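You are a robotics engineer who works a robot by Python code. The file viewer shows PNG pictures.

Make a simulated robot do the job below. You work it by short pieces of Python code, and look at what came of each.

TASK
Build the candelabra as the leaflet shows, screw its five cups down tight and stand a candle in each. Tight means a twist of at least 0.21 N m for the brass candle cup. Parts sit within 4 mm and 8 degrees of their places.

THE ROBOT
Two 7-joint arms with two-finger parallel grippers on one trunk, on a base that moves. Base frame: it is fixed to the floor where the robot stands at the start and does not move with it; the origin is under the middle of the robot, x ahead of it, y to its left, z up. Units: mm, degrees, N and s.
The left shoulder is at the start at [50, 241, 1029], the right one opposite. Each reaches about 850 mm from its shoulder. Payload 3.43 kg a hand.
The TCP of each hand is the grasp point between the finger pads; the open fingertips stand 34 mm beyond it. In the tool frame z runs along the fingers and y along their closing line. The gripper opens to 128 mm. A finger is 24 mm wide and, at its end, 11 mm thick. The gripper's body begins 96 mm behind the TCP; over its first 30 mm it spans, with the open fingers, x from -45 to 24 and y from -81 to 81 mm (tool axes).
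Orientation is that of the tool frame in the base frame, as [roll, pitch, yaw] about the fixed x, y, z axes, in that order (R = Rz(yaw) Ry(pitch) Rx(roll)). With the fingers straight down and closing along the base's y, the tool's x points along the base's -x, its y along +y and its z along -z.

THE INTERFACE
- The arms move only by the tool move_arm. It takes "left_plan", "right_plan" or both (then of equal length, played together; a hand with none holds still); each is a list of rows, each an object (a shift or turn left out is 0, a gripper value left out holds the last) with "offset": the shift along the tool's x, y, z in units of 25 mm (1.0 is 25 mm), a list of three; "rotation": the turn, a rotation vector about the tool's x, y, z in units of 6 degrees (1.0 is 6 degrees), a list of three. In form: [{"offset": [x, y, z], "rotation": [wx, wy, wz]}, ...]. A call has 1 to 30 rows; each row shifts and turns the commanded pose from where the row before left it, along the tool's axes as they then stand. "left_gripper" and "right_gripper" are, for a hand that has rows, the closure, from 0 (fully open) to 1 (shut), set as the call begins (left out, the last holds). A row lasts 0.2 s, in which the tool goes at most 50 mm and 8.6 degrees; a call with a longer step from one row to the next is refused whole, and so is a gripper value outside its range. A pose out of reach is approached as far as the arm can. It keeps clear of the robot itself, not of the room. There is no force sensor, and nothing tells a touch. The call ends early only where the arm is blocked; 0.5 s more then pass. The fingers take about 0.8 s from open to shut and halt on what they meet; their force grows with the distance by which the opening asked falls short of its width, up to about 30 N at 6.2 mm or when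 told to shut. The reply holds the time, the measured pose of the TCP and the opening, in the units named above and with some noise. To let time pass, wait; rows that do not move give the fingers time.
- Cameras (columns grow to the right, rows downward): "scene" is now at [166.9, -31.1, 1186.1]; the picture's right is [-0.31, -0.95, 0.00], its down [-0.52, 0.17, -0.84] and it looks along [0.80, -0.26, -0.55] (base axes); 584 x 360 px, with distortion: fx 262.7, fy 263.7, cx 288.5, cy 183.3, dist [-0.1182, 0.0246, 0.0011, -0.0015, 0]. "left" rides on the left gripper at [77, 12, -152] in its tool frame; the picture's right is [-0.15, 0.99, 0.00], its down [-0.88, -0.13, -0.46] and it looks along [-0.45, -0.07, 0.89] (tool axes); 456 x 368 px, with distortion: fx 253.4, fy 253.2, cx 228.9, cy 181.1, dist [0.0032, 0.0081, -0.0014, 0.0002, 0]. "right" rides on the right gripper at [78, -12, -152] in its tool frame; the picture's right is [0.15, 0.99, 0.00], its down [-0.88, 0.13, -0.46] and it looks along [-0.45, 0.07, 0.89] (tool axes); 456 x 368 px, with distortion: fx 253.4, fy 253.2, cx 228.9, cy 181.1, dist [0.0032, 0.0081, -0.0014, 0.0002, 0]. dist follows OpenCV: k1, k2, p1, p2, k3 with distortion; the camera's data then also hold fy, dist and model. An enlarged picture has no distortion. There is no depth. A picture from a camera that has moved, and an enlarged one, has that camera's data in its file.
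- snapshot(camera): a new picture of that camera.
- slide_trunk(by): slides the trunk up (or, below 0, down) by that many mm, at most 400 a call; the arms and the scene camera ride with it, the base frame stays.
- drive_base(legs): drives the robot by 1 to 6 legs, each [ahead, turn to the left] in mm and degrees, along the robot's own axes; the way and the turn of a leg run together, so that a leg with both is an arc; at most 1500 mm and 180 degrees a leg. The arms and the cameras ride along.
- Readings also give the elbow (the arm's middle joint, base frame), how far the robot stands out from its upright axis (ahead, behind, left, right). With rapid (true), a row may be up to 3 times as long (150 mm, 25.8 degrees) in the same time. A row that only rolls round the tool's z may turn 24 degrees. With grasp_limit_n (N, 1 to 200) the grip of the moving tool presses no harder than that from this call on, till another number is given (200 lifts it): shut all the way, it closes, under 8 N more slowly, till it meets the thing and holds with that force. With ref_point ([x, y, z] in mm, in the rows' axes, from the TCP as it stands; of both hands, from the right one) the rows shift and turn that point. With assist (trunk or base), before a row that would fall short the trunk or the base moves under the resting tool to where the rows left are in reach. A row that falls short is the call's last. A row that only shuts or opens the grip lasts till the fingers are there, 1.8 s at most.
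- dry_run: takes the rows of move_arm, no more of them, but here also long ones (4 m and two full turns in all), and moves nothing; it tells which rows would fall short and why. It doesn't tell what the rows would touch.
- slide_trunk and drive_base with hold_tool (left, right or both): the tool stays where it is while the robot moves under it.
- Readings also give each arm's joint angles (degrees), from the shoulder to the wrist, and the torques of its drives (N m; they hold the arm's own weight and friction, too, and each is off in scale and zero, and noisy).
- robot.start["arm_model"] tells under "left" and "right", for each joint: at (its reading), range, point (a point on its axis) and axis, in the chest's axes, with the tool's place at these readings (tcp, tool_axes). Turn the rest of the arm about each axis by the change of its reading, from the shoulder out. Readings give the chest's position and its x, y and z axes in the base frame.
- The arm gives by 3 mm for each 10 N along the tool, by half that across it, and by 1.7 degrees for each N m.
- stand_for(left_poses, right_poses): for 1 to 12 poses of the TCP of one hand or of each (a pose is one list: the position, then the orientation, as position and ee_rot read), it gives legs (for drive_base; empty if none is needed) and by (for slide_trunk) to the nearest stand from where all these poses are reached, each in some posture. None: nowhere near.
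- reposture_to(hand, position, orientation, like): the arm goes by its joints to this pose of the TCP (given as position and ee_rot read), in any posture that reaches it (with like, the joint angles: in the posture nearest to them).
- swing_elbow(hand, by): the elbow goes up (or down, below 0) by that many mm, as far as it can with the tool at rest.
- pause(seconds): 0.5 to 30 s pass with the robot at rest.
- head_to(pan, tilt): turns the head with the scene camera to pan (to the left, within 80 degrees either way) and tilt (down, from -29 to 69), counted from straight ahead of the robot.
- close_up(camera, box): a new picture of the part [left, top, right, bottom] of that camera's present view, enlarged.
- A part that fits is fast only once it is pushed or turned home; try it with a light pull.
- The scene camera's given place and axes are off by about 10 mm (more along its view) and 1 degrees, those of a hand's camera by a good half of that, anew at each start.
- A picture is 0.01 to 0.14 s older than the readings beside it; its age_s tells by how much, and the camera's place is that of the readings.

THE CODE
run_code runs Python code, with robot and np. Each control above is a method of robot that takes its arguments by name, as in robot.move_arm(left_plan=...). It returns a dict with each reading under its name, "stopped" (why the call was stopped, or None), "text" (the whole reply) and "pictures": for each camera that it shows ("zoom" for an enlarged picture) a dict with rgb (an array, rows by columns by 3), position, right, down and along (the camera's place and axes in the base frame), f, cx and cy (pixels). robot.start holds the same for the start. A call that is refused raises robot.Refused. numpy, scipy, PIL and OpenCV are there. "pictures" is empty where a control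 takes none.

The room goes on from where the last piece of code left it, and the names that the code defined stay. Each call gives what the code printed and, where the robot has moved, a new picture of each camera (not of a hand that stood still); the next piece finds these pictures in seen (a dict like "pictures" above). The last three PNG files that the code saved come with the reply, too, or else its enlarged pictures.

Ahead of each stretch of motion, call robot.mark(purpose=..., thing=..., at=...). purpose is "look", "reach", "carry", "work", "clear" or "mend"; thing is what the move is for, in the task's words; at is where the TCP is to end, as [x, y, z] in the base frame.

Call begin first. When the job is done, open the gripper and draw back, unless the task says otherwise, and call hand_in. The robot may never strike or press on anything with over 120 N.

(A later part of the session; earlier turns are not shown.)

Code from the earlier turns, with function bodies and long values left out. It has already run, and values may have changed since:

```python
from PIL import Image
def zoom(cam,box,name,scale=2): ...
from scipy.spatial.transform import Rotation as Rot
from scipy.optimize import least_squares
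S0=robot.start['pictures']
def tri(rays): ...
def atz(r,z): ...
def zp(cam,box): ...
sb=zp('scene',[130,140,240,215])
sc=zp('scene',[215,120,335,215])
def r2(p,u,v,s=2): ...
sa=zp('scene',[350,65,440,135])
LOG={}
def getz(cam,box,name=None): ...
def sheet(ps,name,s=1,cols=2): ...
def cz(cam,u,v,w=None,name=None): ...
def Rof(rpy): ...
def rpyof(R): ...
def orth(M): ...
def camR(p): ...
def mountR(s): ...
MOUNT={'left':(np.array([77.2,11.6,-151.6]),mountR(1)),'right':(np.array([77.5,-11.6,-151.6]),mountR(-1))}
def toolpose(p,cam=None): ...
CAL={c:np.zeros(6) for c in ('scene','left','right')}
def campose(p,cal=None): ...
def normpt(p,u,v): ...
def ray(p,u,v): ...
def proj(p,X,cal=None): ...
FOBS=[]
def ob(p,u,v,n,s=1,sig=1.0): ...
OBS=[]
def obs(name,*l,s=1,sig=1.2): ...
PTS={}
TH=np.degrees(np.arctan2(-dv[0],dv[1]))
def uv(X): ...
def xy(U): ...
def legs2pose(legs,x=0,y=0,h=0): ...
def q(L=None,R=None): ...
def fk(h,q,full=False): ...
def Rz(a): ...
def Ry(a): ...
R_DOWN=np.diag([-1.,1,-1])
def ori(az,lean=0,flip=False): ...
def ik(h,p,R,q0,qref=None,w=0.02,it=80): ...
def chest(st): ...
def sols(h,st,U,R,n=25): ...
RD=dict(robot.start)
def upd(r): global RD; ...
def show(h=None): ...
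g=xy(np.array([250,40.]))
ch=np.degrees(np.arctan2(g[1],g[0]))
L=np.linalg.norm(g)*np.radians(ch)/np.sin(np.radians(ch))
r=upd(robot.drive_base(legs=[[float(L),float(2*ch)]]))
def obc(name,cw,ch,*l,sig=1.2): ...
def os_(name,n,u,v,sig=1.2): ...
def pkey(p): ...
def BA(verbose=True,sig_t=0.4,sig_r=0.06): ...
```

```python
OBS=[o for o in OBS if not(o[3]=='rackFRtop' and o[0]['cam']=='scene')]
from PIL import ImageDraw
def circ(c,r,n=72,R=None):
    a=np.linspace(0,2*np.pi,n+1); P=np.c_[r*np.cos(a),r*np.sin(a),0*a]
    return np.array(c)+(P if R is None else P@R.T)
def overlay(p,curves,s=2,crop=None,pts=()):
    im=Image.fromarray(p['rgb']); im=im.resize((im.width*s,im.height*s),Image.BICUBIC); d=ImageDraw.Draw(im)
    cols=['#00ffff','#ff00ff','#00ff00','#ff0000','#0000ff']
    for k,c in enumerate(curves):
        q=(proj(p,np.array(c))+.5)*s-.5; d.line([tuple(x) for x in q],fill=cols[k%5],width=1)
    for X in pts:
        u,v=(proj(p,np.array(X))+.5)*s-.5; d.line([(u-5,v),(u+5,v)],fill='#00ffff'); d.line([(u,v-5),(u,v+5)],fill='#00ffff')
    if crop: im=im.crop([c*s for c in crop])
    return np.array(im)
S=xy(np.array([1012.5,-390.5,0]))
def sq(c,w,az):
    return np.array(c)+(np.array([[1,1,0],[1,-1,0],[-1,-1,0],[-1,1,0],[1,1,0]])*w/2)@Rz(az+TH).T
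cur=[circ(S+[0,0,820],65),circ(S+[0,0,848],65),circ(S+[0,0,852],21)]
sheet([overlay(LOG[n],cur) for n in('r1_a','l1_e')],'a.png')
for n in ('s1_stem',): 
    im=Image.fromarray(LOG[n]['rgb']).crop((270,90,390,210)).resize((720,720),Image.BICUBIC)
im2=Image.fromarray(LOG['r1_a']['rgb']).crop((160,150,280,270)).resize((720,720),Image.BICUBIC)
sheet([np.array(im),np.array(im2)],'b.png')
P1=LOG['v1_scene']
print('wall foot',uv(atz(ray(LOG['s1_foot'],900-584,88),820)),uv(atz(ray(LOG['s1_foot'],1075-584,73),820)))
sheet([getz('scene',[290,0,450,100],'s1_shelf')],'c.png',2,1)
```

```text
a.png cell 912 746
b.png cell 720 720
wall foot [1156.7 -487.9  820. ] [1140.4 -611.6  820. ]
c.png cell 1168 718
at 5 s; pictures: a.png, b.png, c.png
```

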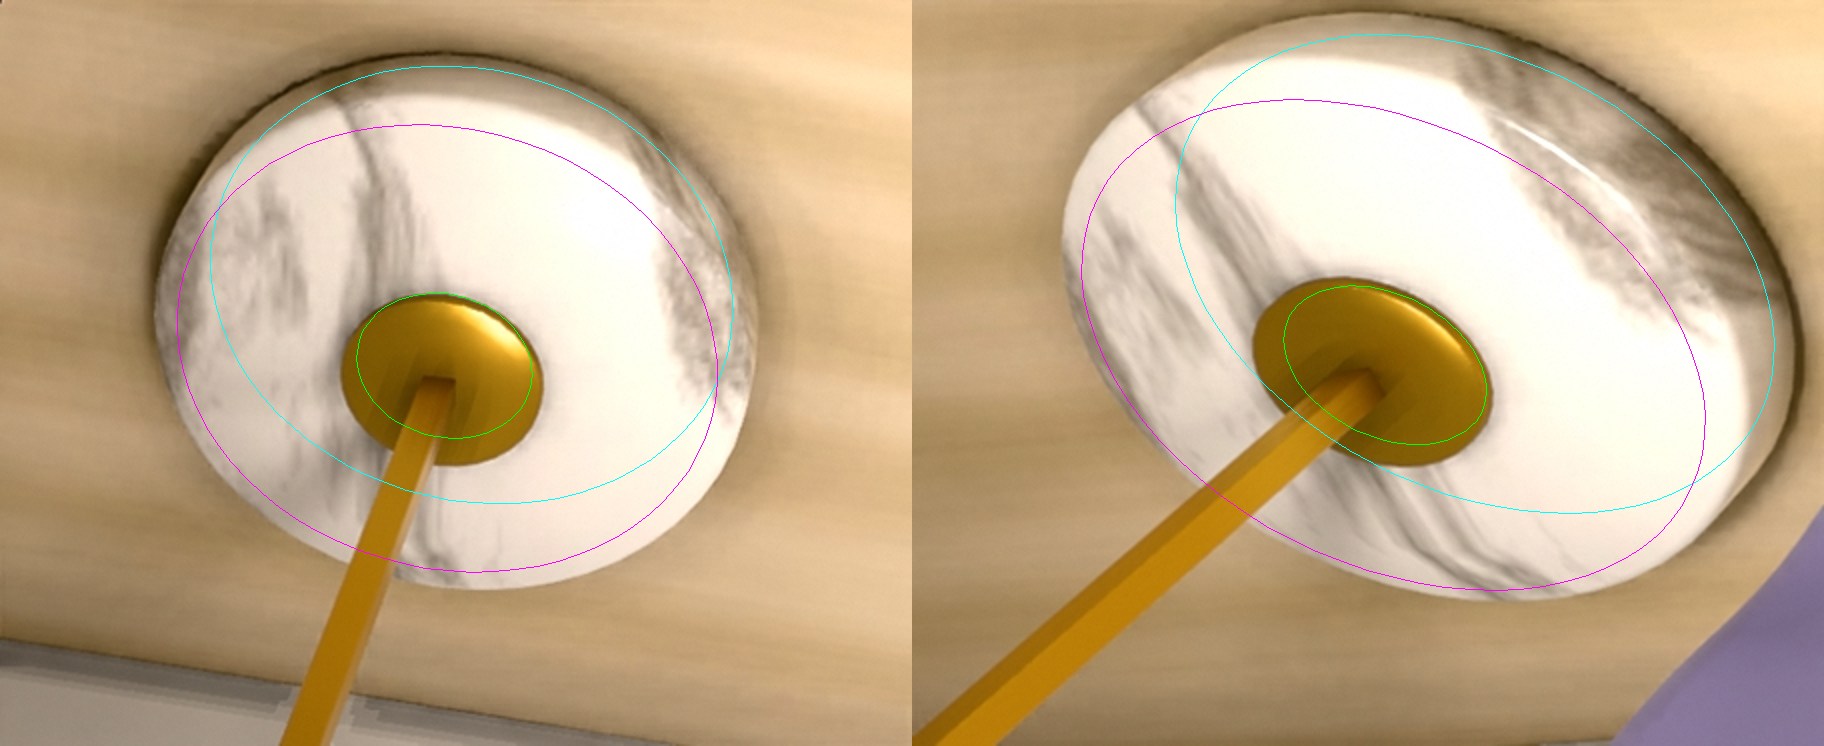

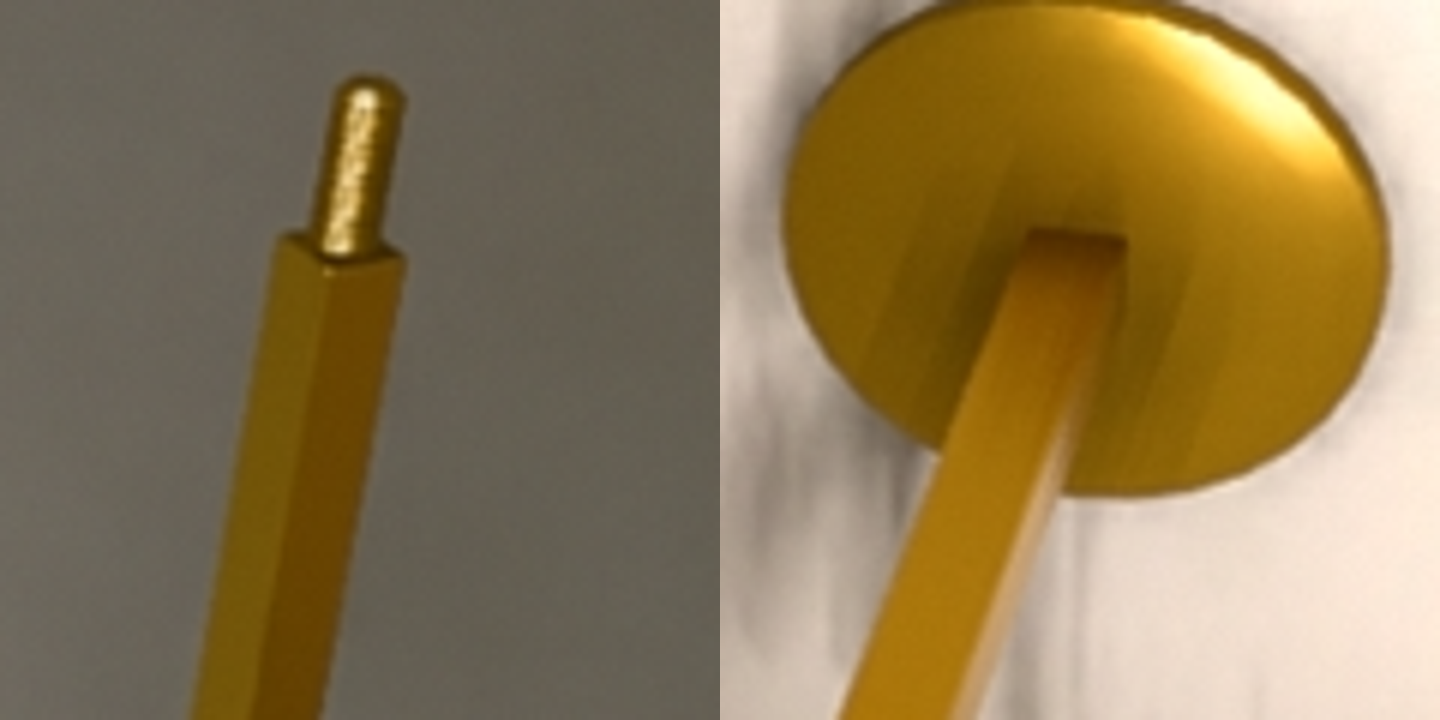

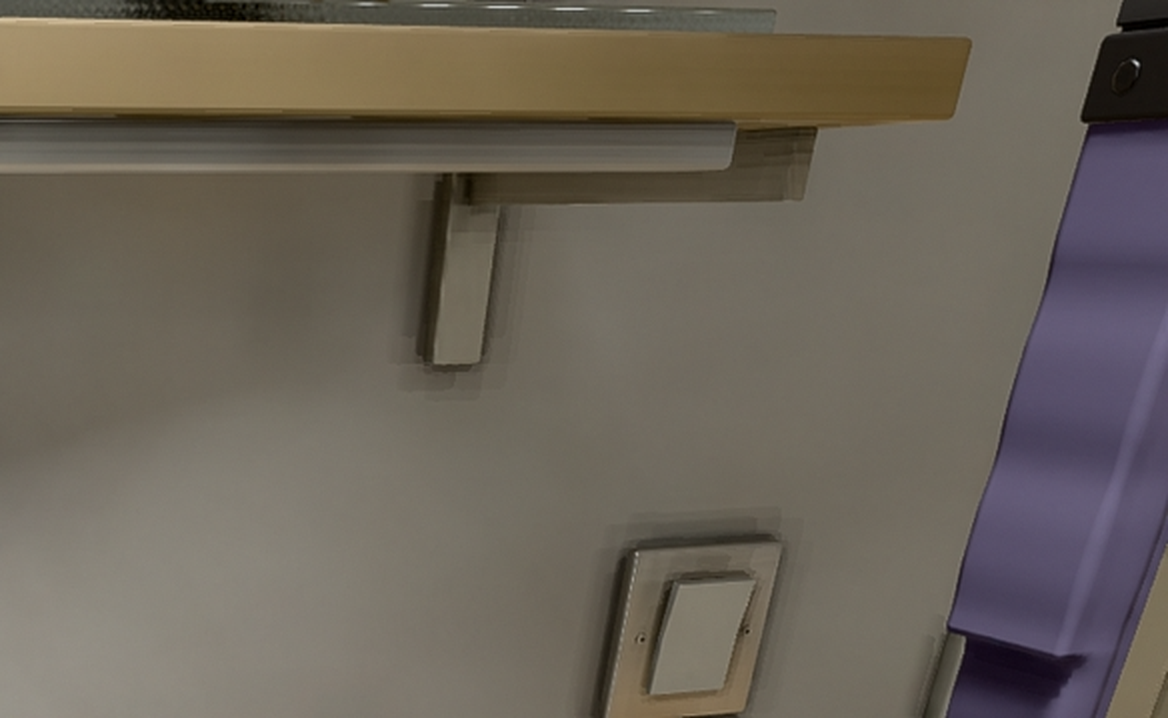

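```python
ps=LOG['s1_shelf']
a,e=tri([r2(ps,627,550),r2(S0['scene'],836,22)]); print('switch TL',uv(a),e)
a,e=tri([r2(ps,782,538),r2(S0['scene'],884,24)]); print('switch TR',uv(a),e)
def atplane(r,ax,val):
    o,d=uv(r[0]),uv(r[1]); return o+d*(val-o[ax])/d[ax]
for W in (1165,1185):
    b=atplane(r2(ps,470,203),0,W); print('wall',W,'bracket root',b,'bottom',atplane(r2(ps,450,363),0,W))
    f=atplane(r2(ps,797,198),1,b[1]); print(' bracket front',f, atplane(r2(ps,812,130),1,b[1]))
for U in (860,900,940): print(U,'shelf corner low',atplane(r2(ps,952,119),0,U),'top',atplane(r2(ps,970,40),0,U),'lamp',atplane(r2(ps,728,168),0,U+30))
sheet([getz('scene',[0,0,292,120],'s1_shelfL'),getz('scene',[150,0,440,120],'s1_shelfM')],'a.png',1.5,1)
```

```text
switch TL [1137.1 -471.7 1234.3] [1.3, 1.3]
switch TR [1134.2 -558.5 1236.2] [0.6, 0.6]
wall 1165 bracket root [1165.  -379.9 1378.8] bottom [1165.  -379.4 1316.4]
 bracket front [ 945.1 -379.9 1379.4] [ 944.9 -379.9 1397.9]
wall 1185 bracket root [1185.  -390.8 1378.8] bottom [1185.  -390.3 1314.7]
 bracket front [ 959.3 -390.8 1379.5] [ 959.  -390.8 1398.4]
860 shelf corner low [ 860.  -359.3 1397.4] top [ 860.  -358.7 1415. ] lamp [ 890.  -311.9 1386.7]
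900 shelf corner low [ 900.  -394.1 1399.1] top [ 900.  -393.4 1418.3] lamp [ 930.  -340.6 1387.4]
940 shelf corner low [ 940.  -428.9 1400.9] top [ 940.  -428.2 1421.6] lamp [ 970.  -369.2 1388.2]
a.png cell 876 538
at 5 s; pictures: a.png
```

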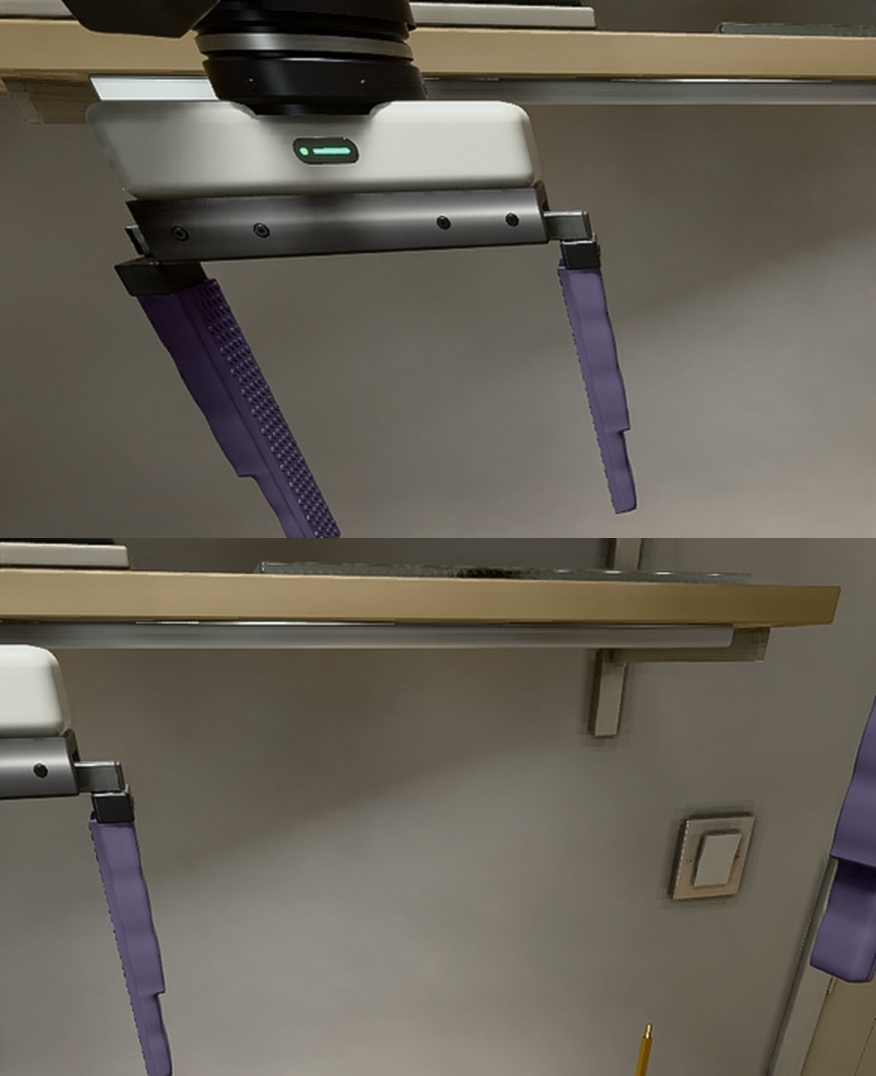

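```python
def cp(u,v,x0,y0,s): return (u+.5)/s-.5+x0,(v+.5)/s-.5+y0
A=[uv(atz(ray(LOG['r1_a'],*cp(u-720,v,160,150,6)),858)) for u,v in[(1028,228),(1127,238)]]; d=A[1]-A[0]; print(A,np.linalg.norm(d),np.degrees(np.arctan2(d[1],d[0])))
A=[uv(atz(ray(LOG['s1_stem'],*cp(u,v,270,90,6)),1045)) for u,v in[(279,236),(328,272),(406,258)]]
for d in (A[1]-A[0],A[2]-A[1]): print(A[1],np.linalg.norm(d),np.degrees(np.arctan2(d[1],d[0])))
def fitcirc(obsl,c0,r0,fixz=None):
    "obsl: list of (pic,[(u,v),...]) rim points of a level circle"
    rs=[ray(p,u,v) for p,l in obsl for u,v in l]
    def f(x):
        z=fixz if fixz is not None else x[3]
        return [np.linalg.norm(atz(r,z)[:2]-x[:2])-x[2] for r in rs]
    s=least_squares(f,[c0[0],c0[1],r0]+([] if fixz is not None else [c0[2]]))
    return np.r_[s.x[:2],fixz if fixz is not None else s.x[3]],s.x[2],np.std(s.fun)
h=lambda l,off=0:[((u-off+.5)/2-.5,(v+.5)/2-.5) for u,v in l]
c,r_,e=fitcirc([(LOG['r1_a'],h([(341,370),(436,294),(543,382),(452,465)])),(LOG['l1_e'],h([(1253,347),(1345,277),(1493,385),(1405,466)],912))],S+[0,0,850],24); print('collar',uv(c),r_,e)
c,r_,e=fitcirc([(LOG['r1_a'],h([(200,200),(440,53),(600,95),(300,85)])),(LOG['l1_e'],h([(1385,13),(1600,90),(1795,345),(1740,490)],912))],S+[0,0,820],74,fixz=821); print('foot bottom',uv(c),r_,e)
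c,r_,e=fitcirc([(LOG['r1_a'],h([(156,310),(480,589),(700,500),(250,480)])),(LOG['l1_e'],h([(1062,240),(1150,432),(1510,600),(1700,535)],912))],S+[0,0,845],74); print('foot top',uv(c),r_,e)
# rack corner, tray side, leaflet plate
print('tray side',[uv(atz(ray(LOG[n],u,v),836)) for n,u,v in[('s1_b',1113-584,712-359),('s1_b',990-584,378-359),('s1_a',533,712-359)]])
print('plate corner',uv(atz(ray(LOG['s0_a'],433,36),822)))
sheet([cz('left',75,110,150,name='l1_g')],'a.png',2,1)
```

```text
[array([1011.7, -394.6,  858. ]), array([1011.1, -386.8,  858. ])] 7.843056105065363 94.64799562522482
[1008.1 -387.1 1045. ] 7.278558643760326 -177.58503547574313
[1008.1 -387.1 1045. ] 7.668569401943084 -85.98168927255922
collar [1012.4 -389.8  856.3] 24.709819880342692 0.8823119212903556
foot bottom [1013.9 -390.9  821. ] 70.44641308462342 0.957083945976067
foot top [1010.4 -388.   845.1] 72.19473402693134 1.2322001882239448
tray side [array([ 830.7, -101. ,  836. ]), array([1066.2, -100.6,  836. ]), array([ 605.8, -100. ,  836. ])]
plate corner [ 783.2 -141.5  822. ]
a.png cell 912 746
at 5 s; pictures: a.png
```

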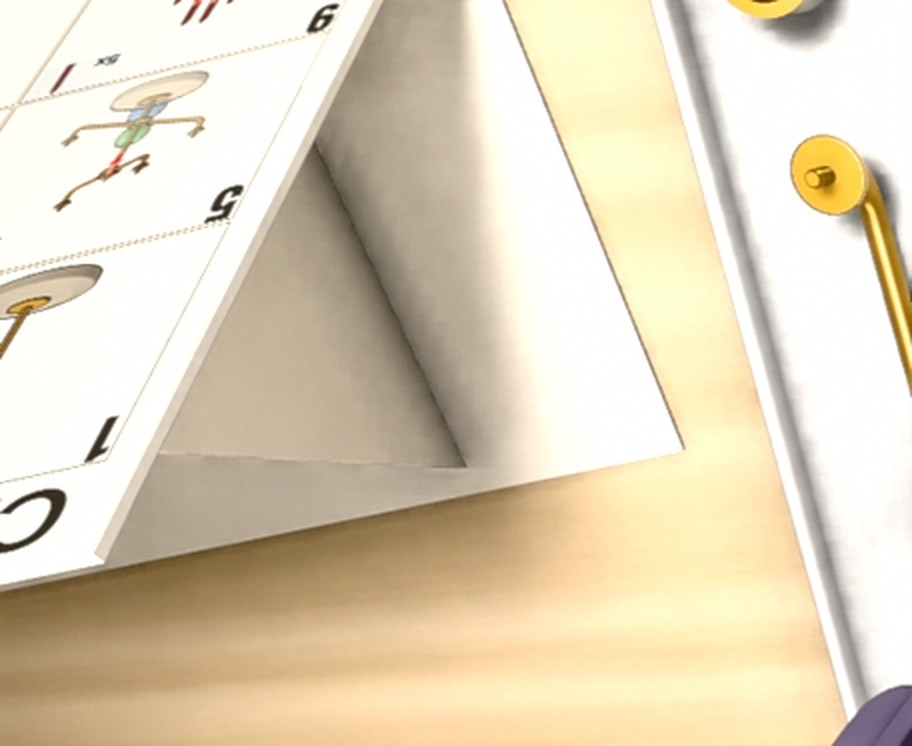

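```python
from scipy.spatial.transform import Slerp
from scipy.ndimage import gaussian_filter1d
def meas(h): return np.array(RD[h+'_position'],float),Rof(RD[h+'_ee_rot'])
CMD={h:meas(h) for h in('left','right')}
def W(u,v,z): return xy(np.array([u,v,z],float))
def path(start,wps,v=40,w=7.5,blend=1.0,ramp=2):
    "wps: (p,R[,v]) ; returns poses per row"
    ps=[start[0]]+[np.array(x[0],float) for x in wps]; Rs=[start[1]]+[x[1] for x in wps]; T=[0]
    for i,x in enumerate(wps):
        vv=x[2] if len(x)>2 else v
        T.append(T[-1]+max(np.linalg.norm(ps[i+1]-ps[i])/vv,np.degrees(Rot.from_matrix(Rs[i].T@Rs[i+1]).magnitude())/w,1e-3))
    T=np.array(T); ps=np.array(ps); sl=Slerp(T,Rot.from_matrix(np.array(Rs)))
    n=int(np.ceil(T[-1]+ramp*blend)); n=max(n,1); hw=max((n-T[-1])/2,1e-3); out=[]
    for k in range(1,n+1):
        t=np.clip(k-hw+np.linspace(-hw,hw,21),0,T[-1])
        out.append((np.array([np.interp(t,T,ps[:,j]).mean() for j in range(3)]),sl(t).mean().as_matrix()))
    out[-1]=(ps[-1],Rs[-1]); return out
def rows(start,poses):
    p,R=start; out=[]
    for p2,R2 in poses:
        out.append({'offset':[round(float(x),5) for x in R.T@(p2-p)/25],'rotation':[round(float(x),5) for x in np.degrees(Rot.from_matrix(R.T@R2).as_rotvec())/6]}); p,R=p2,R2
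    return out
def handpts(h,w):
    P=[[sx*12,sy*(w/2+t),z] for sx in(1,-1) for sy in(1,-1) for z,t in((34,0),(34,11),(0,14),(-30,19),(-60,21),(-95,25))]
    P+=[[x,y,z] for x in(-45,24) for y in(-81,-40,0,40,81) for z in(-96,-126,-150)]
    c=MOUNT[h][0]; P+=[c+np.array(d)*22 for d in[(i,j,k) for i in(1,-1) for j in(1,-1) for k in(1,-1)]]
    P+=[[48*np.cos(a),48*np.sin(a),z] for a in np.arange(12)*np.pi/6 for z in(-160,-190,-220,-250,-275)]+[[0,0,-290]]
    return np.array(P,float)
LA=np.array([593,-160,821.]); LV=np.array([0.1012,-0.9949,0]); LU=np.array([746.7,-146.1,1082.8])-LA; LH=np.linalg.norm(LU); LU=LU/LH
def clear(h,poses,w=60,extra=None):
    P=handpts(h,w); 
    if extra is not None: P=np.r_[P,extra]
    best={'leaflet':(1e9,0),'shelf':(1e9,0),'floor':(1e9,0),'wall':(1e9,0)}
    for k,(p,R) in enumerate(poses):
        X=(p+P@R.T)@Rz(TH); D=X-LA
        q=LA+np.clip(D@LV,0,425)[:,None]*LV+np.clip(D@LU,0,LH)[:,None]*LU
        d={'leaflet':np.linalg.norm(X-q,axis=1).min()-5,'shelf':min(np.hypot(np.maximum(895-X[:,0],0),np.maximum(1398-X[:,2],0)).min(),np.hypot(np.maximum(915-X[:,0],0),np.maximum(1385-X[:,2],0)).min()),'floor':X[:,2].min()-823,'wall':1140-X[:,0].max()}
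        for n in d:
            if d[n]<best[n][0]: best[n]=(round(float(d[n])),k)
    return best
def go(h,wps,grip=None,limit=None,dry=False,v=40,w=7.5,blend=1.0,hold=0,quiet=False,cw=None,extra=None):
    poses=path(CMD[h],wps,v,w,blend); poses+= [poses[-1]]*hold; rw=rows(CMD[h],poses)
    if dry:
        print(len(rw),'rows',clear(h,poses,cw or grip or RD[h+'_width'],extra))
        if len(rw)>30: rw=rows(CMD[h],poses[1::2][:-1]+[poses[-1]])
        print(robot.dry_run(**{h+'_plan':rw})['text']); return
    for i in range(0,len(rw),30):
        kw={h+'_plan':rw[i:i+30]}
        if grip is not None and i==0: kw[h+'_gripper']=float(np.clip(1-grip/128,0,1))
        if limit is not None and i==0: kw['grasp_limit_n']=limit
        r=upd(robot.move_arm(**kw))
        if r['stopped']: CMD[h]=meas(h); print(r['text']); return r
    CMD[h]=poses[-1]
    if not quiet: st(h)
    return r
def st(h):
    p,R=meas(h); c=CMD[h]
    print(h,'t',RD['t'],'uv',uv(p),'err',uv(p-c[0]),np.round(np.degrees(Rot.from_matrix(R@c[1].T).as_rotvec()),2).tolist(),'w',RD[h+'_width'],'elb',uv(np.array(RD[h+'_elbow'])),'chest z',RD['chest position'][2],'\n   q',RD[h+'_joint angles'],'tau',RD[h+'_joint torques'])
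def mark(purpose,thing,p): robot.mark(purpose=purpose,thing=thing,at=[round(float(x),1) for x in p])
Rg=ori(4,36,True); stem=W(1012,-389.5,1022); pg=stem-Rg[:,2]*12; ppre=pg-Rg[:,2]*55
p0,R0=CMD['right']
Rm=Rz(TH+3)@Ry(-14)@R_DOWN@Rz(90)
wp=[(W(790,-335,1235),Rm),(ppre,Rg)]
go('right',wp+[(pg,Rg)],dry=True,cw=50)
print(uv(pg),uv(ppre))
```

```text
28 rows {'leaflet': (76, 16), 'shelf': (43, 15), 'floor': (174, 27), 'wall': (103, 27)}
right hand would fall short: row 28 (row 28: joint 1, 2 at its end (1 is at the shoulder); short by 12.0 mm and 0.0 degrees; another posture of the arm reaches the last pose; with assist the robot looks for a place from which the rows are in reach)
[1005.  -390.  1031.7] [ 972.7 -392.2 1076.2]
at 5 s; pictures: scene
```

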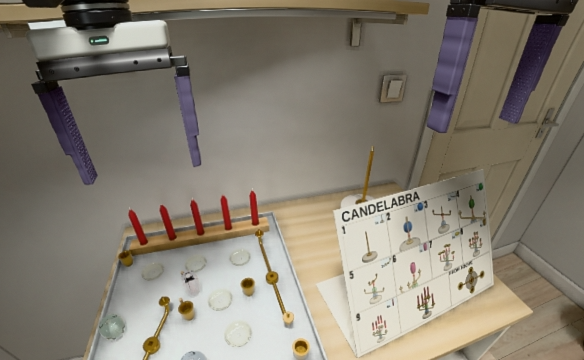

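```python
def stand():
    b=RD['robot x, y, heading']; c=RD['chest position']; return (*uv(np.array(c[:2])),b[2]-TH,c[2]-1029)
def dry(h,poses):
    return robot.dry_run(**{h+'_plan':rows(CMD[h],poses)})['text']
C=W(878,-179,0)
for lean in (36,42,48):
    Rg=ori(4,lean,True); pg=stem-Rg[:,2]*14; Rp=ori(-22,lean,True); pp=C+[0,0,1022]-Rp[:,2]*14
    print(lean,dry('right',[wp[0],(pg-Rg[:,2]*55,Rg),(pg,Rg),(pg+[0,0,15],Rg),(pp+[0,0,15],Rp),(pp,Rp)]))
Rg=ori(4,36,True); pg=stem-Rg[:,2]*12
for o in sols('right',stand(),uv(pg),Rg,30):
    if o[0][5]>0: print(*o)
print()
for o in sols('right',stand(),(790,-370,1200),Rg,30):
    if o[0][5]>0: print(*o)
```

```text
36 right hand would fall short: row 3, 4 (row 3: joint 1, 2 at its end (1 is at the shoulder); short by 10.0 mm and 0.0 degrees; another posture of the arm reaches the last pose; with assist the robot looks for a place from which the rows are in reach)
42 every row is in reach
48 every row is in reach
[ 88.7  42.3 -85.   40.  -91.1  56.   -4.5] [ 566.7 -380.8 1213.9] [ 866.6 -399.6 1222.7]
[ 106.8   36.4 -140.2   40.   -42.1   41.6  -12.8] [ 573.6 -360.3 1277.2] [ 866.6 -399.6 1222.7]
[  71.2   32.4  -24.9   40.  -136.8   72.1  -12.5] [ 580.2 -345.5 1149. ] [ 866.6 -399.6 1222.7]
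[ 83.3   4.3  69.8  40.1 135.3  71.7 -45.5] [ 623.5 -226.  1188.4] [ 866.5 -399.6 1222.6]
[  75.8   37.8  -45.9   40.1 -120.1   66.8   -7.9] [ 572.8 -365.3 1168.8] [ 866.5 -399.5 1222.6]
[108.1  12.4 146.   40.   57.6  45.1 -49. ] [ 609.3 -262.2 1295.3] [ 866.6 -399.6 1222.7]
[ 91.   42.4 -91.3  40.  -86.3  54.3  -4.6] [ 566.6 -381.  1221.4] [ 866.6 -399.6 1222.7]
[  76.5   38.3  -48.3   40.  -118.3   66.2   -7.6] [ 572.2 -366.9 1171.5] [ 866.6 -399.6 1222.7]
[ 97.6   4.2 109.7  40.   97.6  58.5 -52.7] [ 623.  -225.8 1251.6] [ 866.6 -399.6 1222.7]
[  82.1   41.1  -66.4   40.1 -104.9   61.2   -5.4] [ 568.4 -376.6 1191.7] [ 866.5 -399.5 1222.6]

[ -4.  144.7  -8.5 100.8 -34.   36.3  -3.2] [ 360.7 -378.  1466.8] [ 651.6 -379.6 1390.9]
[ -4.1 145.6  -9.2 100.8 -32.2  35.8  -4.5] [ 361.5 -374.2 1469.3] [ 651.6 -379.6 1391. ]
[ -4.1 145.4  -9.1 100.8 -32.5  35.9  -4.3] [ 361.3 -374.8 1469. ] [ 651.6 -379.6 1391. ]
[ -7.8 117.1  18.9 100.8 -73.1  59.7  19.5] [ 366.4 -469.3 1360.3] [ 651.6 -379.6 1391. ]
[  74.2   70.9  -36.5  100.8 -103.3   95.7   20.7] [ 441.1 -481.9 1202.4] [ 651.6 -379.6 1391. ]
[ 93.9 -15.6  61.8 100.9 119.3 112.3 -72.8] [ 614.  -118.  1247.7] [ 651.5 -379.6 1390.9]
[-64.6 102.7  93.  100.8 -93.   82.8  22.5] [ 407.8 -492.3 1256. ] [ 651.6 -379.6 1390.9]
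[ -3.4 140.6  -5.4 100.8 -41.7  38.9   2.2] [ 358.2 -394.5 1454.5] [ 651.7 -379.6 1391. ]
[ 96.4  76.2 -64.7 100.8 -96.6  87.4  22.1] [ 419.  -490.5 1236.2] [ 651.6 -379.6 1391. ]
[ -8.8 115.8  21.  100.8 -74.4  61.1  20. ] [ 368.  -472.1 1354.3] [ 651.6 -379.6 1391. ]
[  64.5   64.1  -20.7  100.8 -110.1  103.4   18.3] [ 464.  -467.4 1173.2] [ 651.6 -379.6 1391. ]
[163.2   3.8 145.8 100.8  42.4  39.2 -61.5] [ 421.9 -225.2 1508.1] [ 651.6 -379.6 1390.9]
[  72.3   70.   -33.7  100.8 -104.2   96.8   20.4] [ 444.3 -480.2 1197.9] [ 651.6 -379.6 1391. ]
[101.5  76.6 -70.7 100.8 -95.5  86.1  22.3] [ 415.7 -491.2 1241.8] [ 651.6 -379.6 1390.9]
[-14.7 111.   31.  100.9 -79.5  66.4  21.4] [ 375.4 -481.6 1329.7] [ 651.5 -379.6 1390.9]
[156.5  -4.5 136.6 100.8  58.6  47.7 -71.6] [ 451.7 -181.4 1496.2] [ 651.7 -379.6 1391. ]
[ -4.2 145.9  -9.4 100.8 -31.5  35.6  -5. ] [ 361.8 -372.8 1470.3] [ 651.6 -379.6 1391. ]
at 5 s; pictures: scene
```

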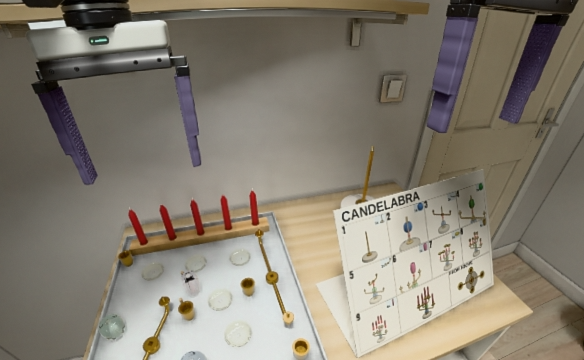

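```python
stem=W(1012,-389.5,1025); Rg=ori(4,42,True); pg=stem-Rg[:,2]*14; ppre=pg-Rg[:,2]*50
Rp=ori(-22,42,True); pp=C+[0,0,1025]-Rp[:,2]*14
print(clear('right',[(pp,Rp)],10),clear('right',[(pp-Rp[:,2]*50,Rp)],40))
wp=[(W(780,-335,1235),Rz(TH+3)@Ry(-18)@R_DOWN@Rz(90)),(ppre,Rg)]
print(clear('right',path(CMD['right'],wp),50))
mark('reach','candelabra foot with stem',pg)
go('right',wp,grip=44)
sheet([cz('right',228,165,150,name='r2_a'),cz('scene',355,150,name='s2_a')],'a.png',1.5)
sheet([getz('scene',[290,0,584,180],'s2_b')],'b.png',2,1)
```

```text
{'leaflet': (-3, 0), 'shelf': (170, 0), 'floor': (179, 0), 'wall': (235, 0)} {'leaflet': (30, 0), 'shelf': (154, 0), 'floor': (216, 0), 'wall': (261, 0)}
{'leaflet': (70, 16), 'shelf': (60, 16), 'floor': (216, 26), 'wall': (137, 26)}
right t 11.0 uv [ 972.4 -392.8 1073.9] err [ 3.1 -0.3  1.3] [0.11, 0.18, -0.13] w 44.2 elb [ 530.1 -379.9 1344.1] chest z 1218.4 
   q [-54.1, 139.9, 19.1, 62.5, -33.6, 27.3, -11.4] tau [14.44, 4.59, 4.35, -5.18, 0.03, -0.62, 0.08]
a.png cell 876 559
b.png cell 1168 718
at 11 s; pictures: scene, right, a.png, b.png
```

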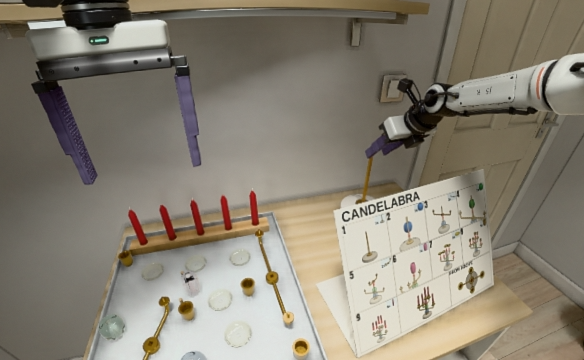

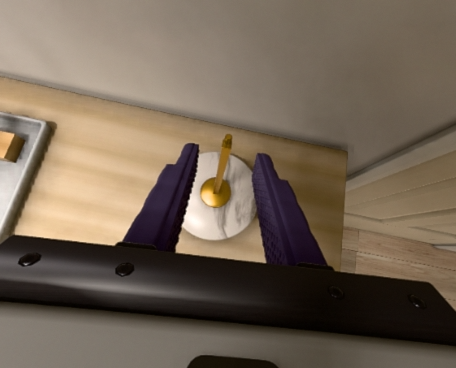

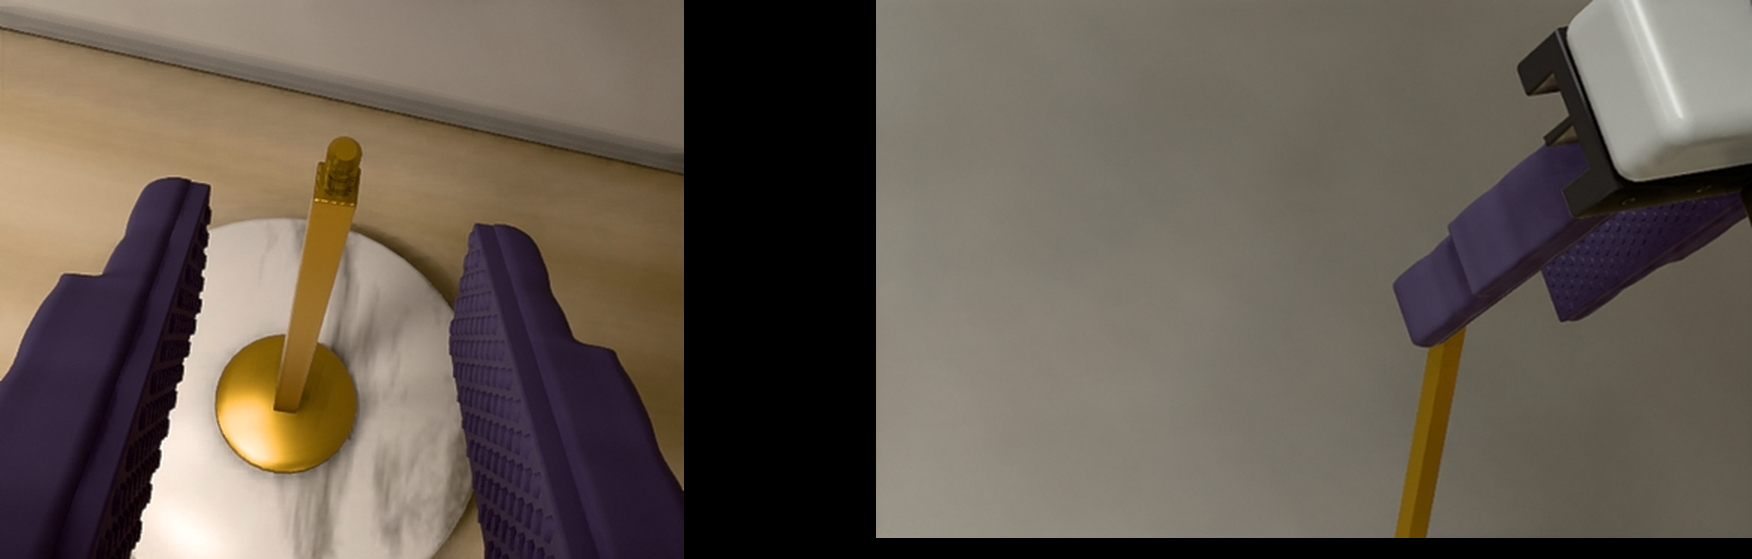

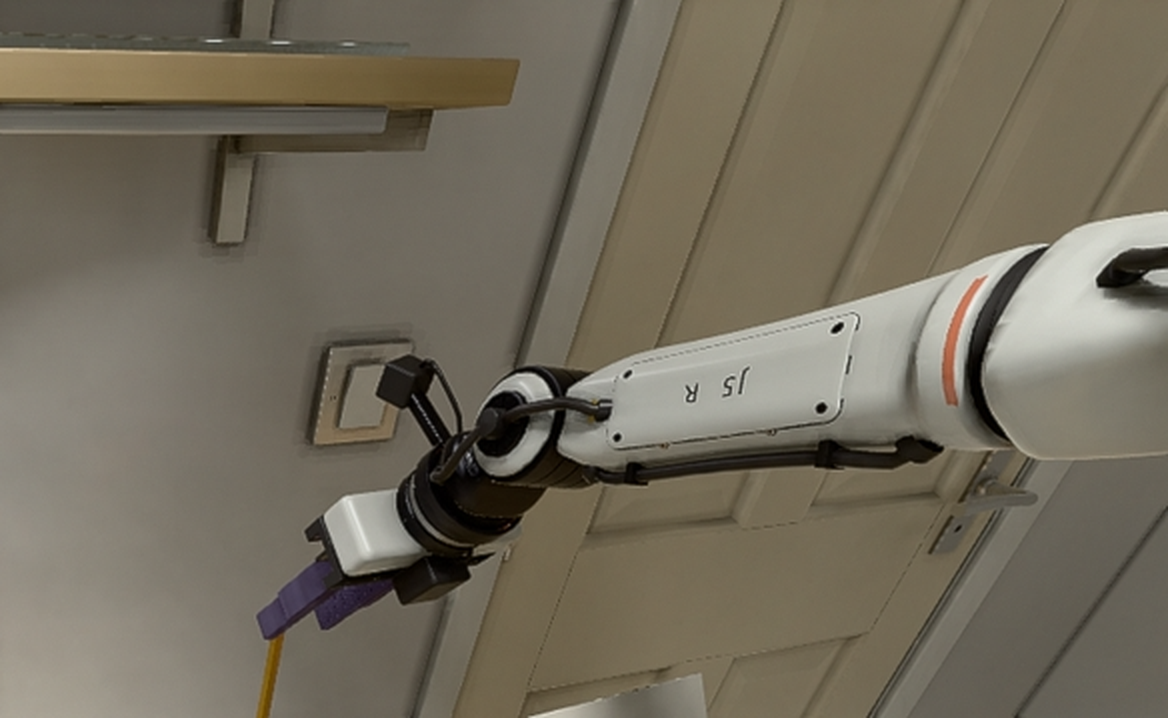

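```python
p=LOG['r2_a']; p['stand']=1
ob(p,345,152,'stemtip',1.5,1.5); ob(p,287,404,'stembase',1.5,3)
BA(['stemtip','stembase'])
A=[uv(atz(r2(p,u,v,1.5),1046)) for u,v in[(313,203),(359,207)]]; d=A[1]-A[0]; print(A,np.linalg.norm(d),np.degrees(np.arctan2(d[1],d[0])))
t,R=toolpose(p); print('cam tool',uv(t),'reading',uv(meas('right')[0]))
for lean in (39,42):
  for z in (1034,1040):
    for az in (-22,-28):
        Rp=ori(az,lean,True); pp=W(884,-179,z)-Rp[:,2]*16; print(lean,z,az,clear('right',[(pp,Rp)],10)['leaflet'],end=' | ')
    Rg=ori(4,lean,True); pg=W(1012,-389.5,z)-Rg[:,2]*16
    CMD['right']=(t,R); print(dry('right',[(pg,Rg),(pg+[0,0,15],Rg),(pp+[0,0,15],Rp),(pp,Rp)])[:60])
```

```text
scene [-8.34, 3.42, -9.92, 0.33, 0.32, 0.64] sd [0.89, 1.17, 0.6, 0.16, 0.1, 0.06]
left [-3.89, 0.9, -9.43, 0.31, -0.29, 0.02] sd [0.6, 0.68, 0.94, 0.14, 0.14, 0.08]
right [2.66, 1.03, -2.36, 0.12, -0.06, -0.27] sd [0.43, 0.63, 0.93, 0.12, 0.1, 0.09]
finger [-0.7  0.9  0.2] cost 33.1 239 stands [0.76, -1.05, -0.03, -0.0, 0.0, 0.0]
  res stembase left [-0.9 -0.8]
  res stembase scene [-0.6  0.7]
  res cupM scene [0.5 0.9]
  res stembase right [ 0.4 -1.3]
  res finger scene [ 1.1 -0.2]
  res finger right [-0.   1.4]
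stembase [1011.2 -390.   860.4] [1.4 1.4 2.9]
stemtip [1011.9 -389.9 1059.3] [1.  0.7 1.8]
[array([1006.9, -386.1, 1046. ]), array([1008. , -394.4, 1046. ])] 8.381753264047875 -82.67979519506444
cam tool [ 972.3 -393.5 1074.3] reading [ 972.4 -392.8 1073.9]
39 1034 -22 (5, 0) | 39 1034 -28 (5, 0) | every row is in reach
39 1040 -22 (11, 0) | 39 1040 -28 (11, 0) | every row is in reach
42 1034 -22 (0, 0) | 42 1034 -28 (0, 0) | right hand would fall short: row 4 (row 4: joint 1, 2 at its
42 1040 -22 (5, 0) | 42 1040 -28 (6, 0) | every row is in reach
at 11 s; pictures: scene
```

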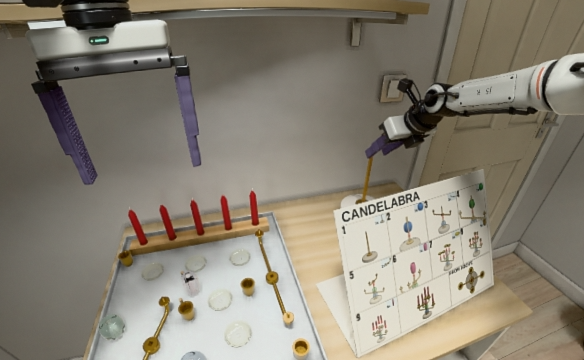

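```python
def sync(h):
    p=robot.snapshot(camera=h)['pictures'][h]; t,R=toolpose(p,h); t2,R2=meas(h)
    return (t+t2)/2,Rot.from_matrix([R,R2]).mean().as_matrix()
def grip(h,w,limit=None,n=1):
    kw={h+'_plan':[{}]*n,h+'_gripper':float(np.clip(1-w/128,0,1))}
    if limit: kw['grasp_limit_n']=limit
    r=upd(robot.move_arm(**kw)); st(h); return r
CMD['right']=sync('right')
Rg=ori(5,39,True); pg=W(1011.7,-390,1039)-Rg[:,2]*16
go('right',[(pg,Rg)],v=20)
grip('right',0)
sheet([cz('right',228,165,120,name='r3_a'),cz('scene',365,160,name='s3_a')],'a.png',1.2)
```

```text
right t 12.1 uv [ 999.2 -390.7 1048.6] err [-2.5  0.2 -2.8] [0.18, -0.34, 0.2] w 44.2 elb [ 562.1 -366.3 1302.4] chest z 1218.4 
   q [-66.0, 143.2, 27.2, 47.4, -29.6, 34.6, -18.0] tau [16.47, 2.96, 3.3, -4.75, -0.03, -0.7, 0.17]
right t 13.1 uv [ 999.6 -390.2 1048.9] err [-2.1  0.7 -2.5] [-0.05, -0.3, -0.09] w 7.8 elb [ 566.2 -361.1 1306.5] chest z 1218.4 
   q [-65.8, 143.3, 26.9, 47.6, -29.7, 34.3, -17.5] tau [16.36, 2.74, 2.86, -5.61, -0.15, -0.86, 0.12]
a.png cell 700 447
at 13 s; pictures: scene, right, a.png
```

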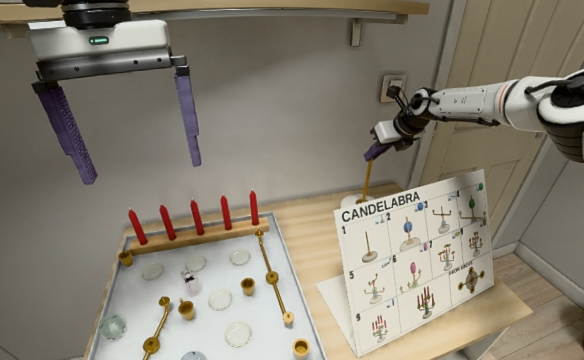

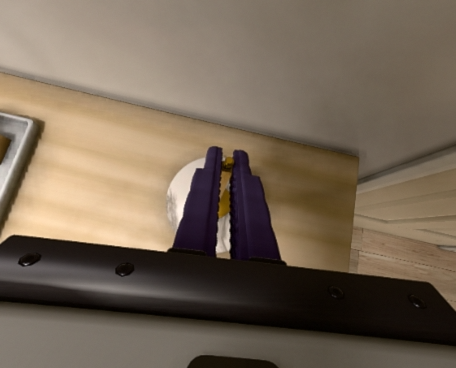

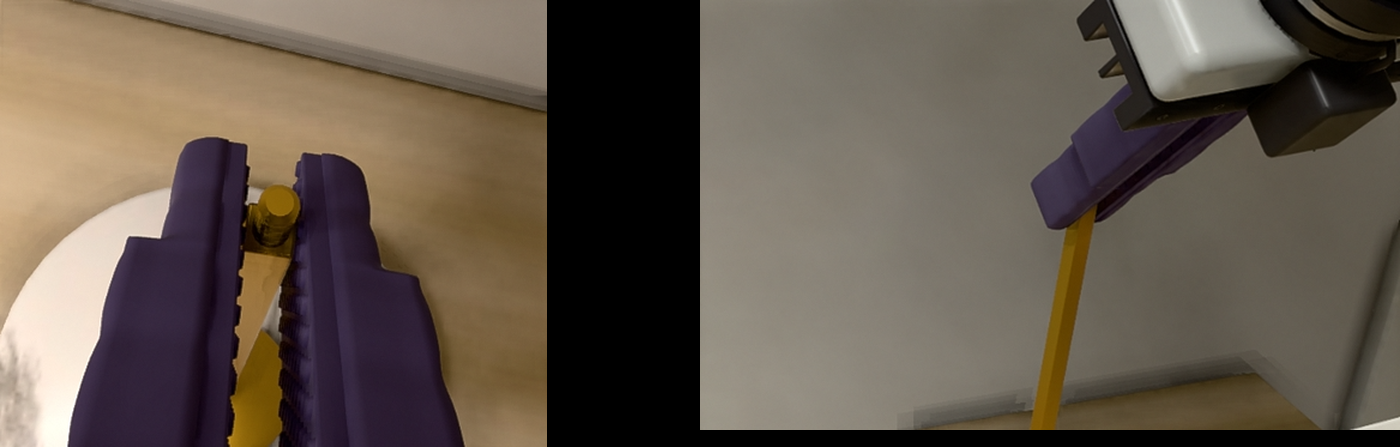

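```python
p0,R0=CMD['right']; pm,Rm_=meas('right'); off=W(1011.9,-390,0)-pm; off[2]=0
C=W(884,-181,0); dR=Rz(-26); corr=pm-p0
pend=np.r_[(C-dR@off-corr)[:2],p0[2]]; Rend=dR@R0
wp=[(p0+W(-3,0,17),R0,12),(pend+[0,0,17],Rend)]
go('right',wp,v=22,blend=1.5,dry=True,cw=8)
mark('carry','candelabra foot with stem',pend)
go('right',wp,v=22,blend=1.5)
sheet([cz('right',205,190,170,name='r4_a'),cz('left',85,150,130,name='l4_a'),cz('scene',315,215,150,name='s4_a')],'a.png',1,3)
```

```text
16 rows {'leaflet': (27, 14), 'shelf': (96, 2), 'floor': (196, 0), 'wall': (107, 0)}
every row is in reach
right t 17.5 uv [ 872.5 -175.2 1066.2] err [-2.5  1.3 -2.2] [0.12, 0.16, 0.11] w 7.6 elb [ 553.4 -342.4 1347.3] chest z 1219.1 
   q [-57.7, 146.5, 52.0, 99.4, -107.4, 65.0, 93.0] tau [22.15, 1.17, 10.83, -6.35, -2.82, 0.25, 0.09]
a.png cell 584 373
at 17 s; pictures: scene, right, a.png
```

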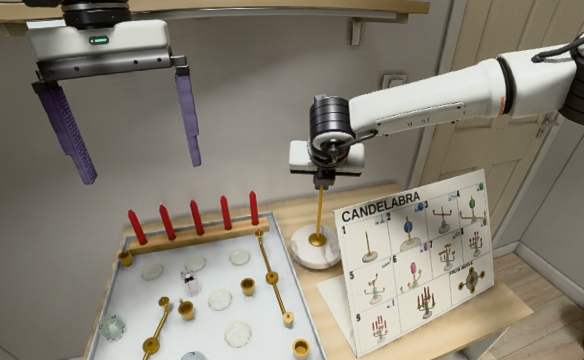

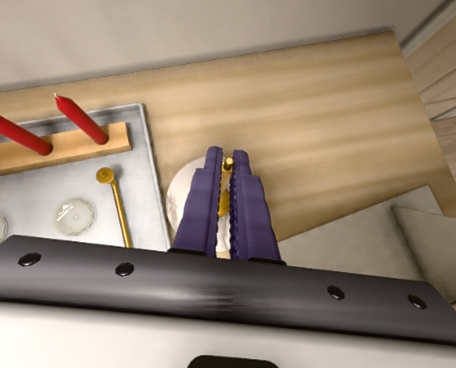

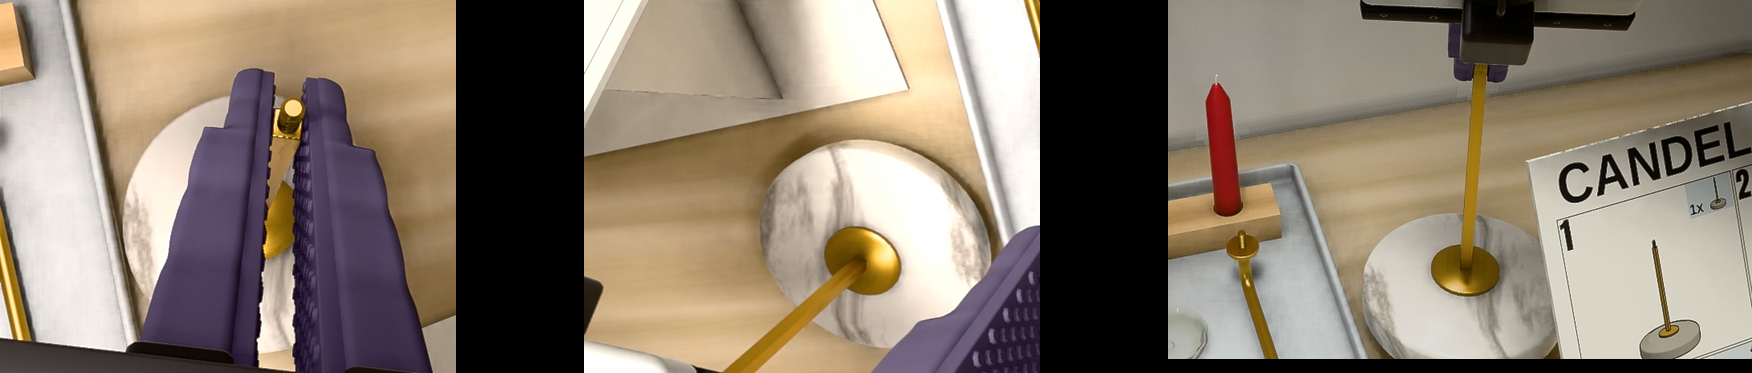

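```python
p0,R0=CMD['right']
go('right',[(p0-[0,0,17.5],R0)],v=7,blend=1)
mark('clear','candelabra foot with stem',W(620,-270,1260))
grip('right',36)
p0,R0=CMD['right']
wp=[(p0-R0[:,2]*45+[0,0,12],R0,25),(W(620,-270,1260),ori(0,25,True))]
go('right',wp,dry=True,cw=36)
go('right',wp)
sheet([cz('scene',318,175,name='s5_top'),cz('scene',318,240,name='s5_foot'),cz('left',95,135,130,name='l5_a'),cz('right',228,200,150,name='r5_a')],'a.png',1,2)
```

```text
right t 18.7 uv [ 872.8 -176.6 1049.2] err [-2.2 -0.2 -1.7] [0.06, -0.05, 0.17] w 7.6 elb [ 558.8 -343.2 1343.1] chest z 1219.1 
   q [-59.3, 146.6, 50.8, 99.8, -109.7, 63.7, 95.2] tau [22.17, 1.11, 10.3, -5.92, -2.6, 0.39, 0.09]
right t 20.4 uv [ 873.1 -176.9 1048.9] err [-1.9 -0.4 -2. ] [0.06, -0.05, 0.17] w 35.9 elb [ 558.  -342.9 1341.9] chest z 1217.9 
   q [-59.5, 146.7, 50.7, 99.4, -109.6, 63.4, 94.9] tau [13.96, 1.62, 5.64, -2.81, -0.76, 0.04, 0.16]
12 rows {'leaflet': (14, 0), 'shelf': (120, 3), 'floor': (199, 0), 'wall': (229, 0)}
every row is in reach
right t 23.2 uv [ 615.6 -272.5 1255. ] err [-4.4 -2.5 -5. ] [-0.02, -0.41, 0.25] w 35.9 elb [ 366.2 -487.  1317.6] chest z 1217.7 
   q [-15.1, 106.6, 64.5, 122.5, -67.5, 102.5, 50.7] tau [5.59, 8.36, 4.23, -3.63, -0.38, -0.18, 0.18]
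a.png cell 584 373
at 23 s; pictures: scene, right, a.png
```

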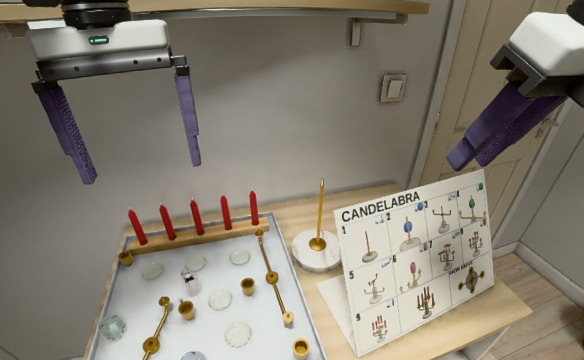

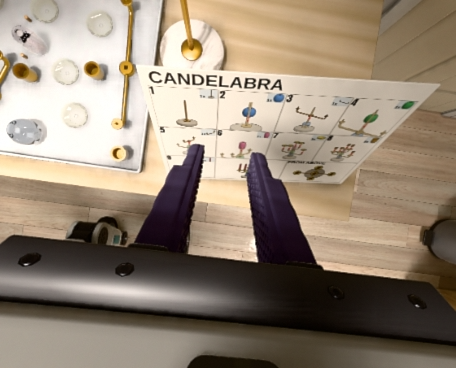

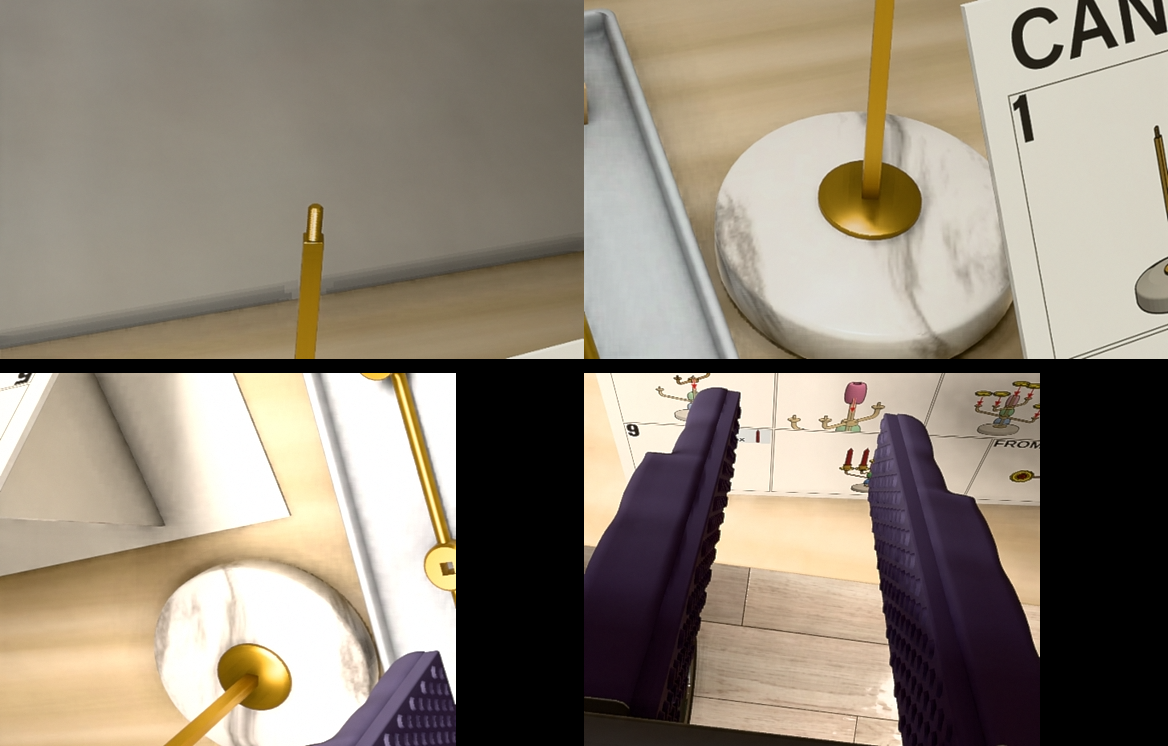

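```python
a=[cz('left',233,42,name='l5_blue'),cz('left',320,97,name='l5_green'),cz('left',243,140,name='l5_pink'),cz('left',193,76,name='l5_panF'),cz('left',170,133,name='l5_hub'),cz('left',213,118,name='l5_panM')]
sheet(a,'a.png',cols=3)
b=[cz('scene',192,285,name='s5_pink'),cz('scene',260,282,name='s5_hub'),cz('scene',195,345,name='s5_blue'),cz('scene',115,325,name='s5_green')]
sheet(b,'b.png')
sheet([cz('scene',440,215,110),cz('right',290,125,160)],'c.png',1.3)
```

```text
a.png cell 456 373
b.png cell 584 359
c.png cell 759 484
at 23 s; pictures: a.png, b.png, c.png
```

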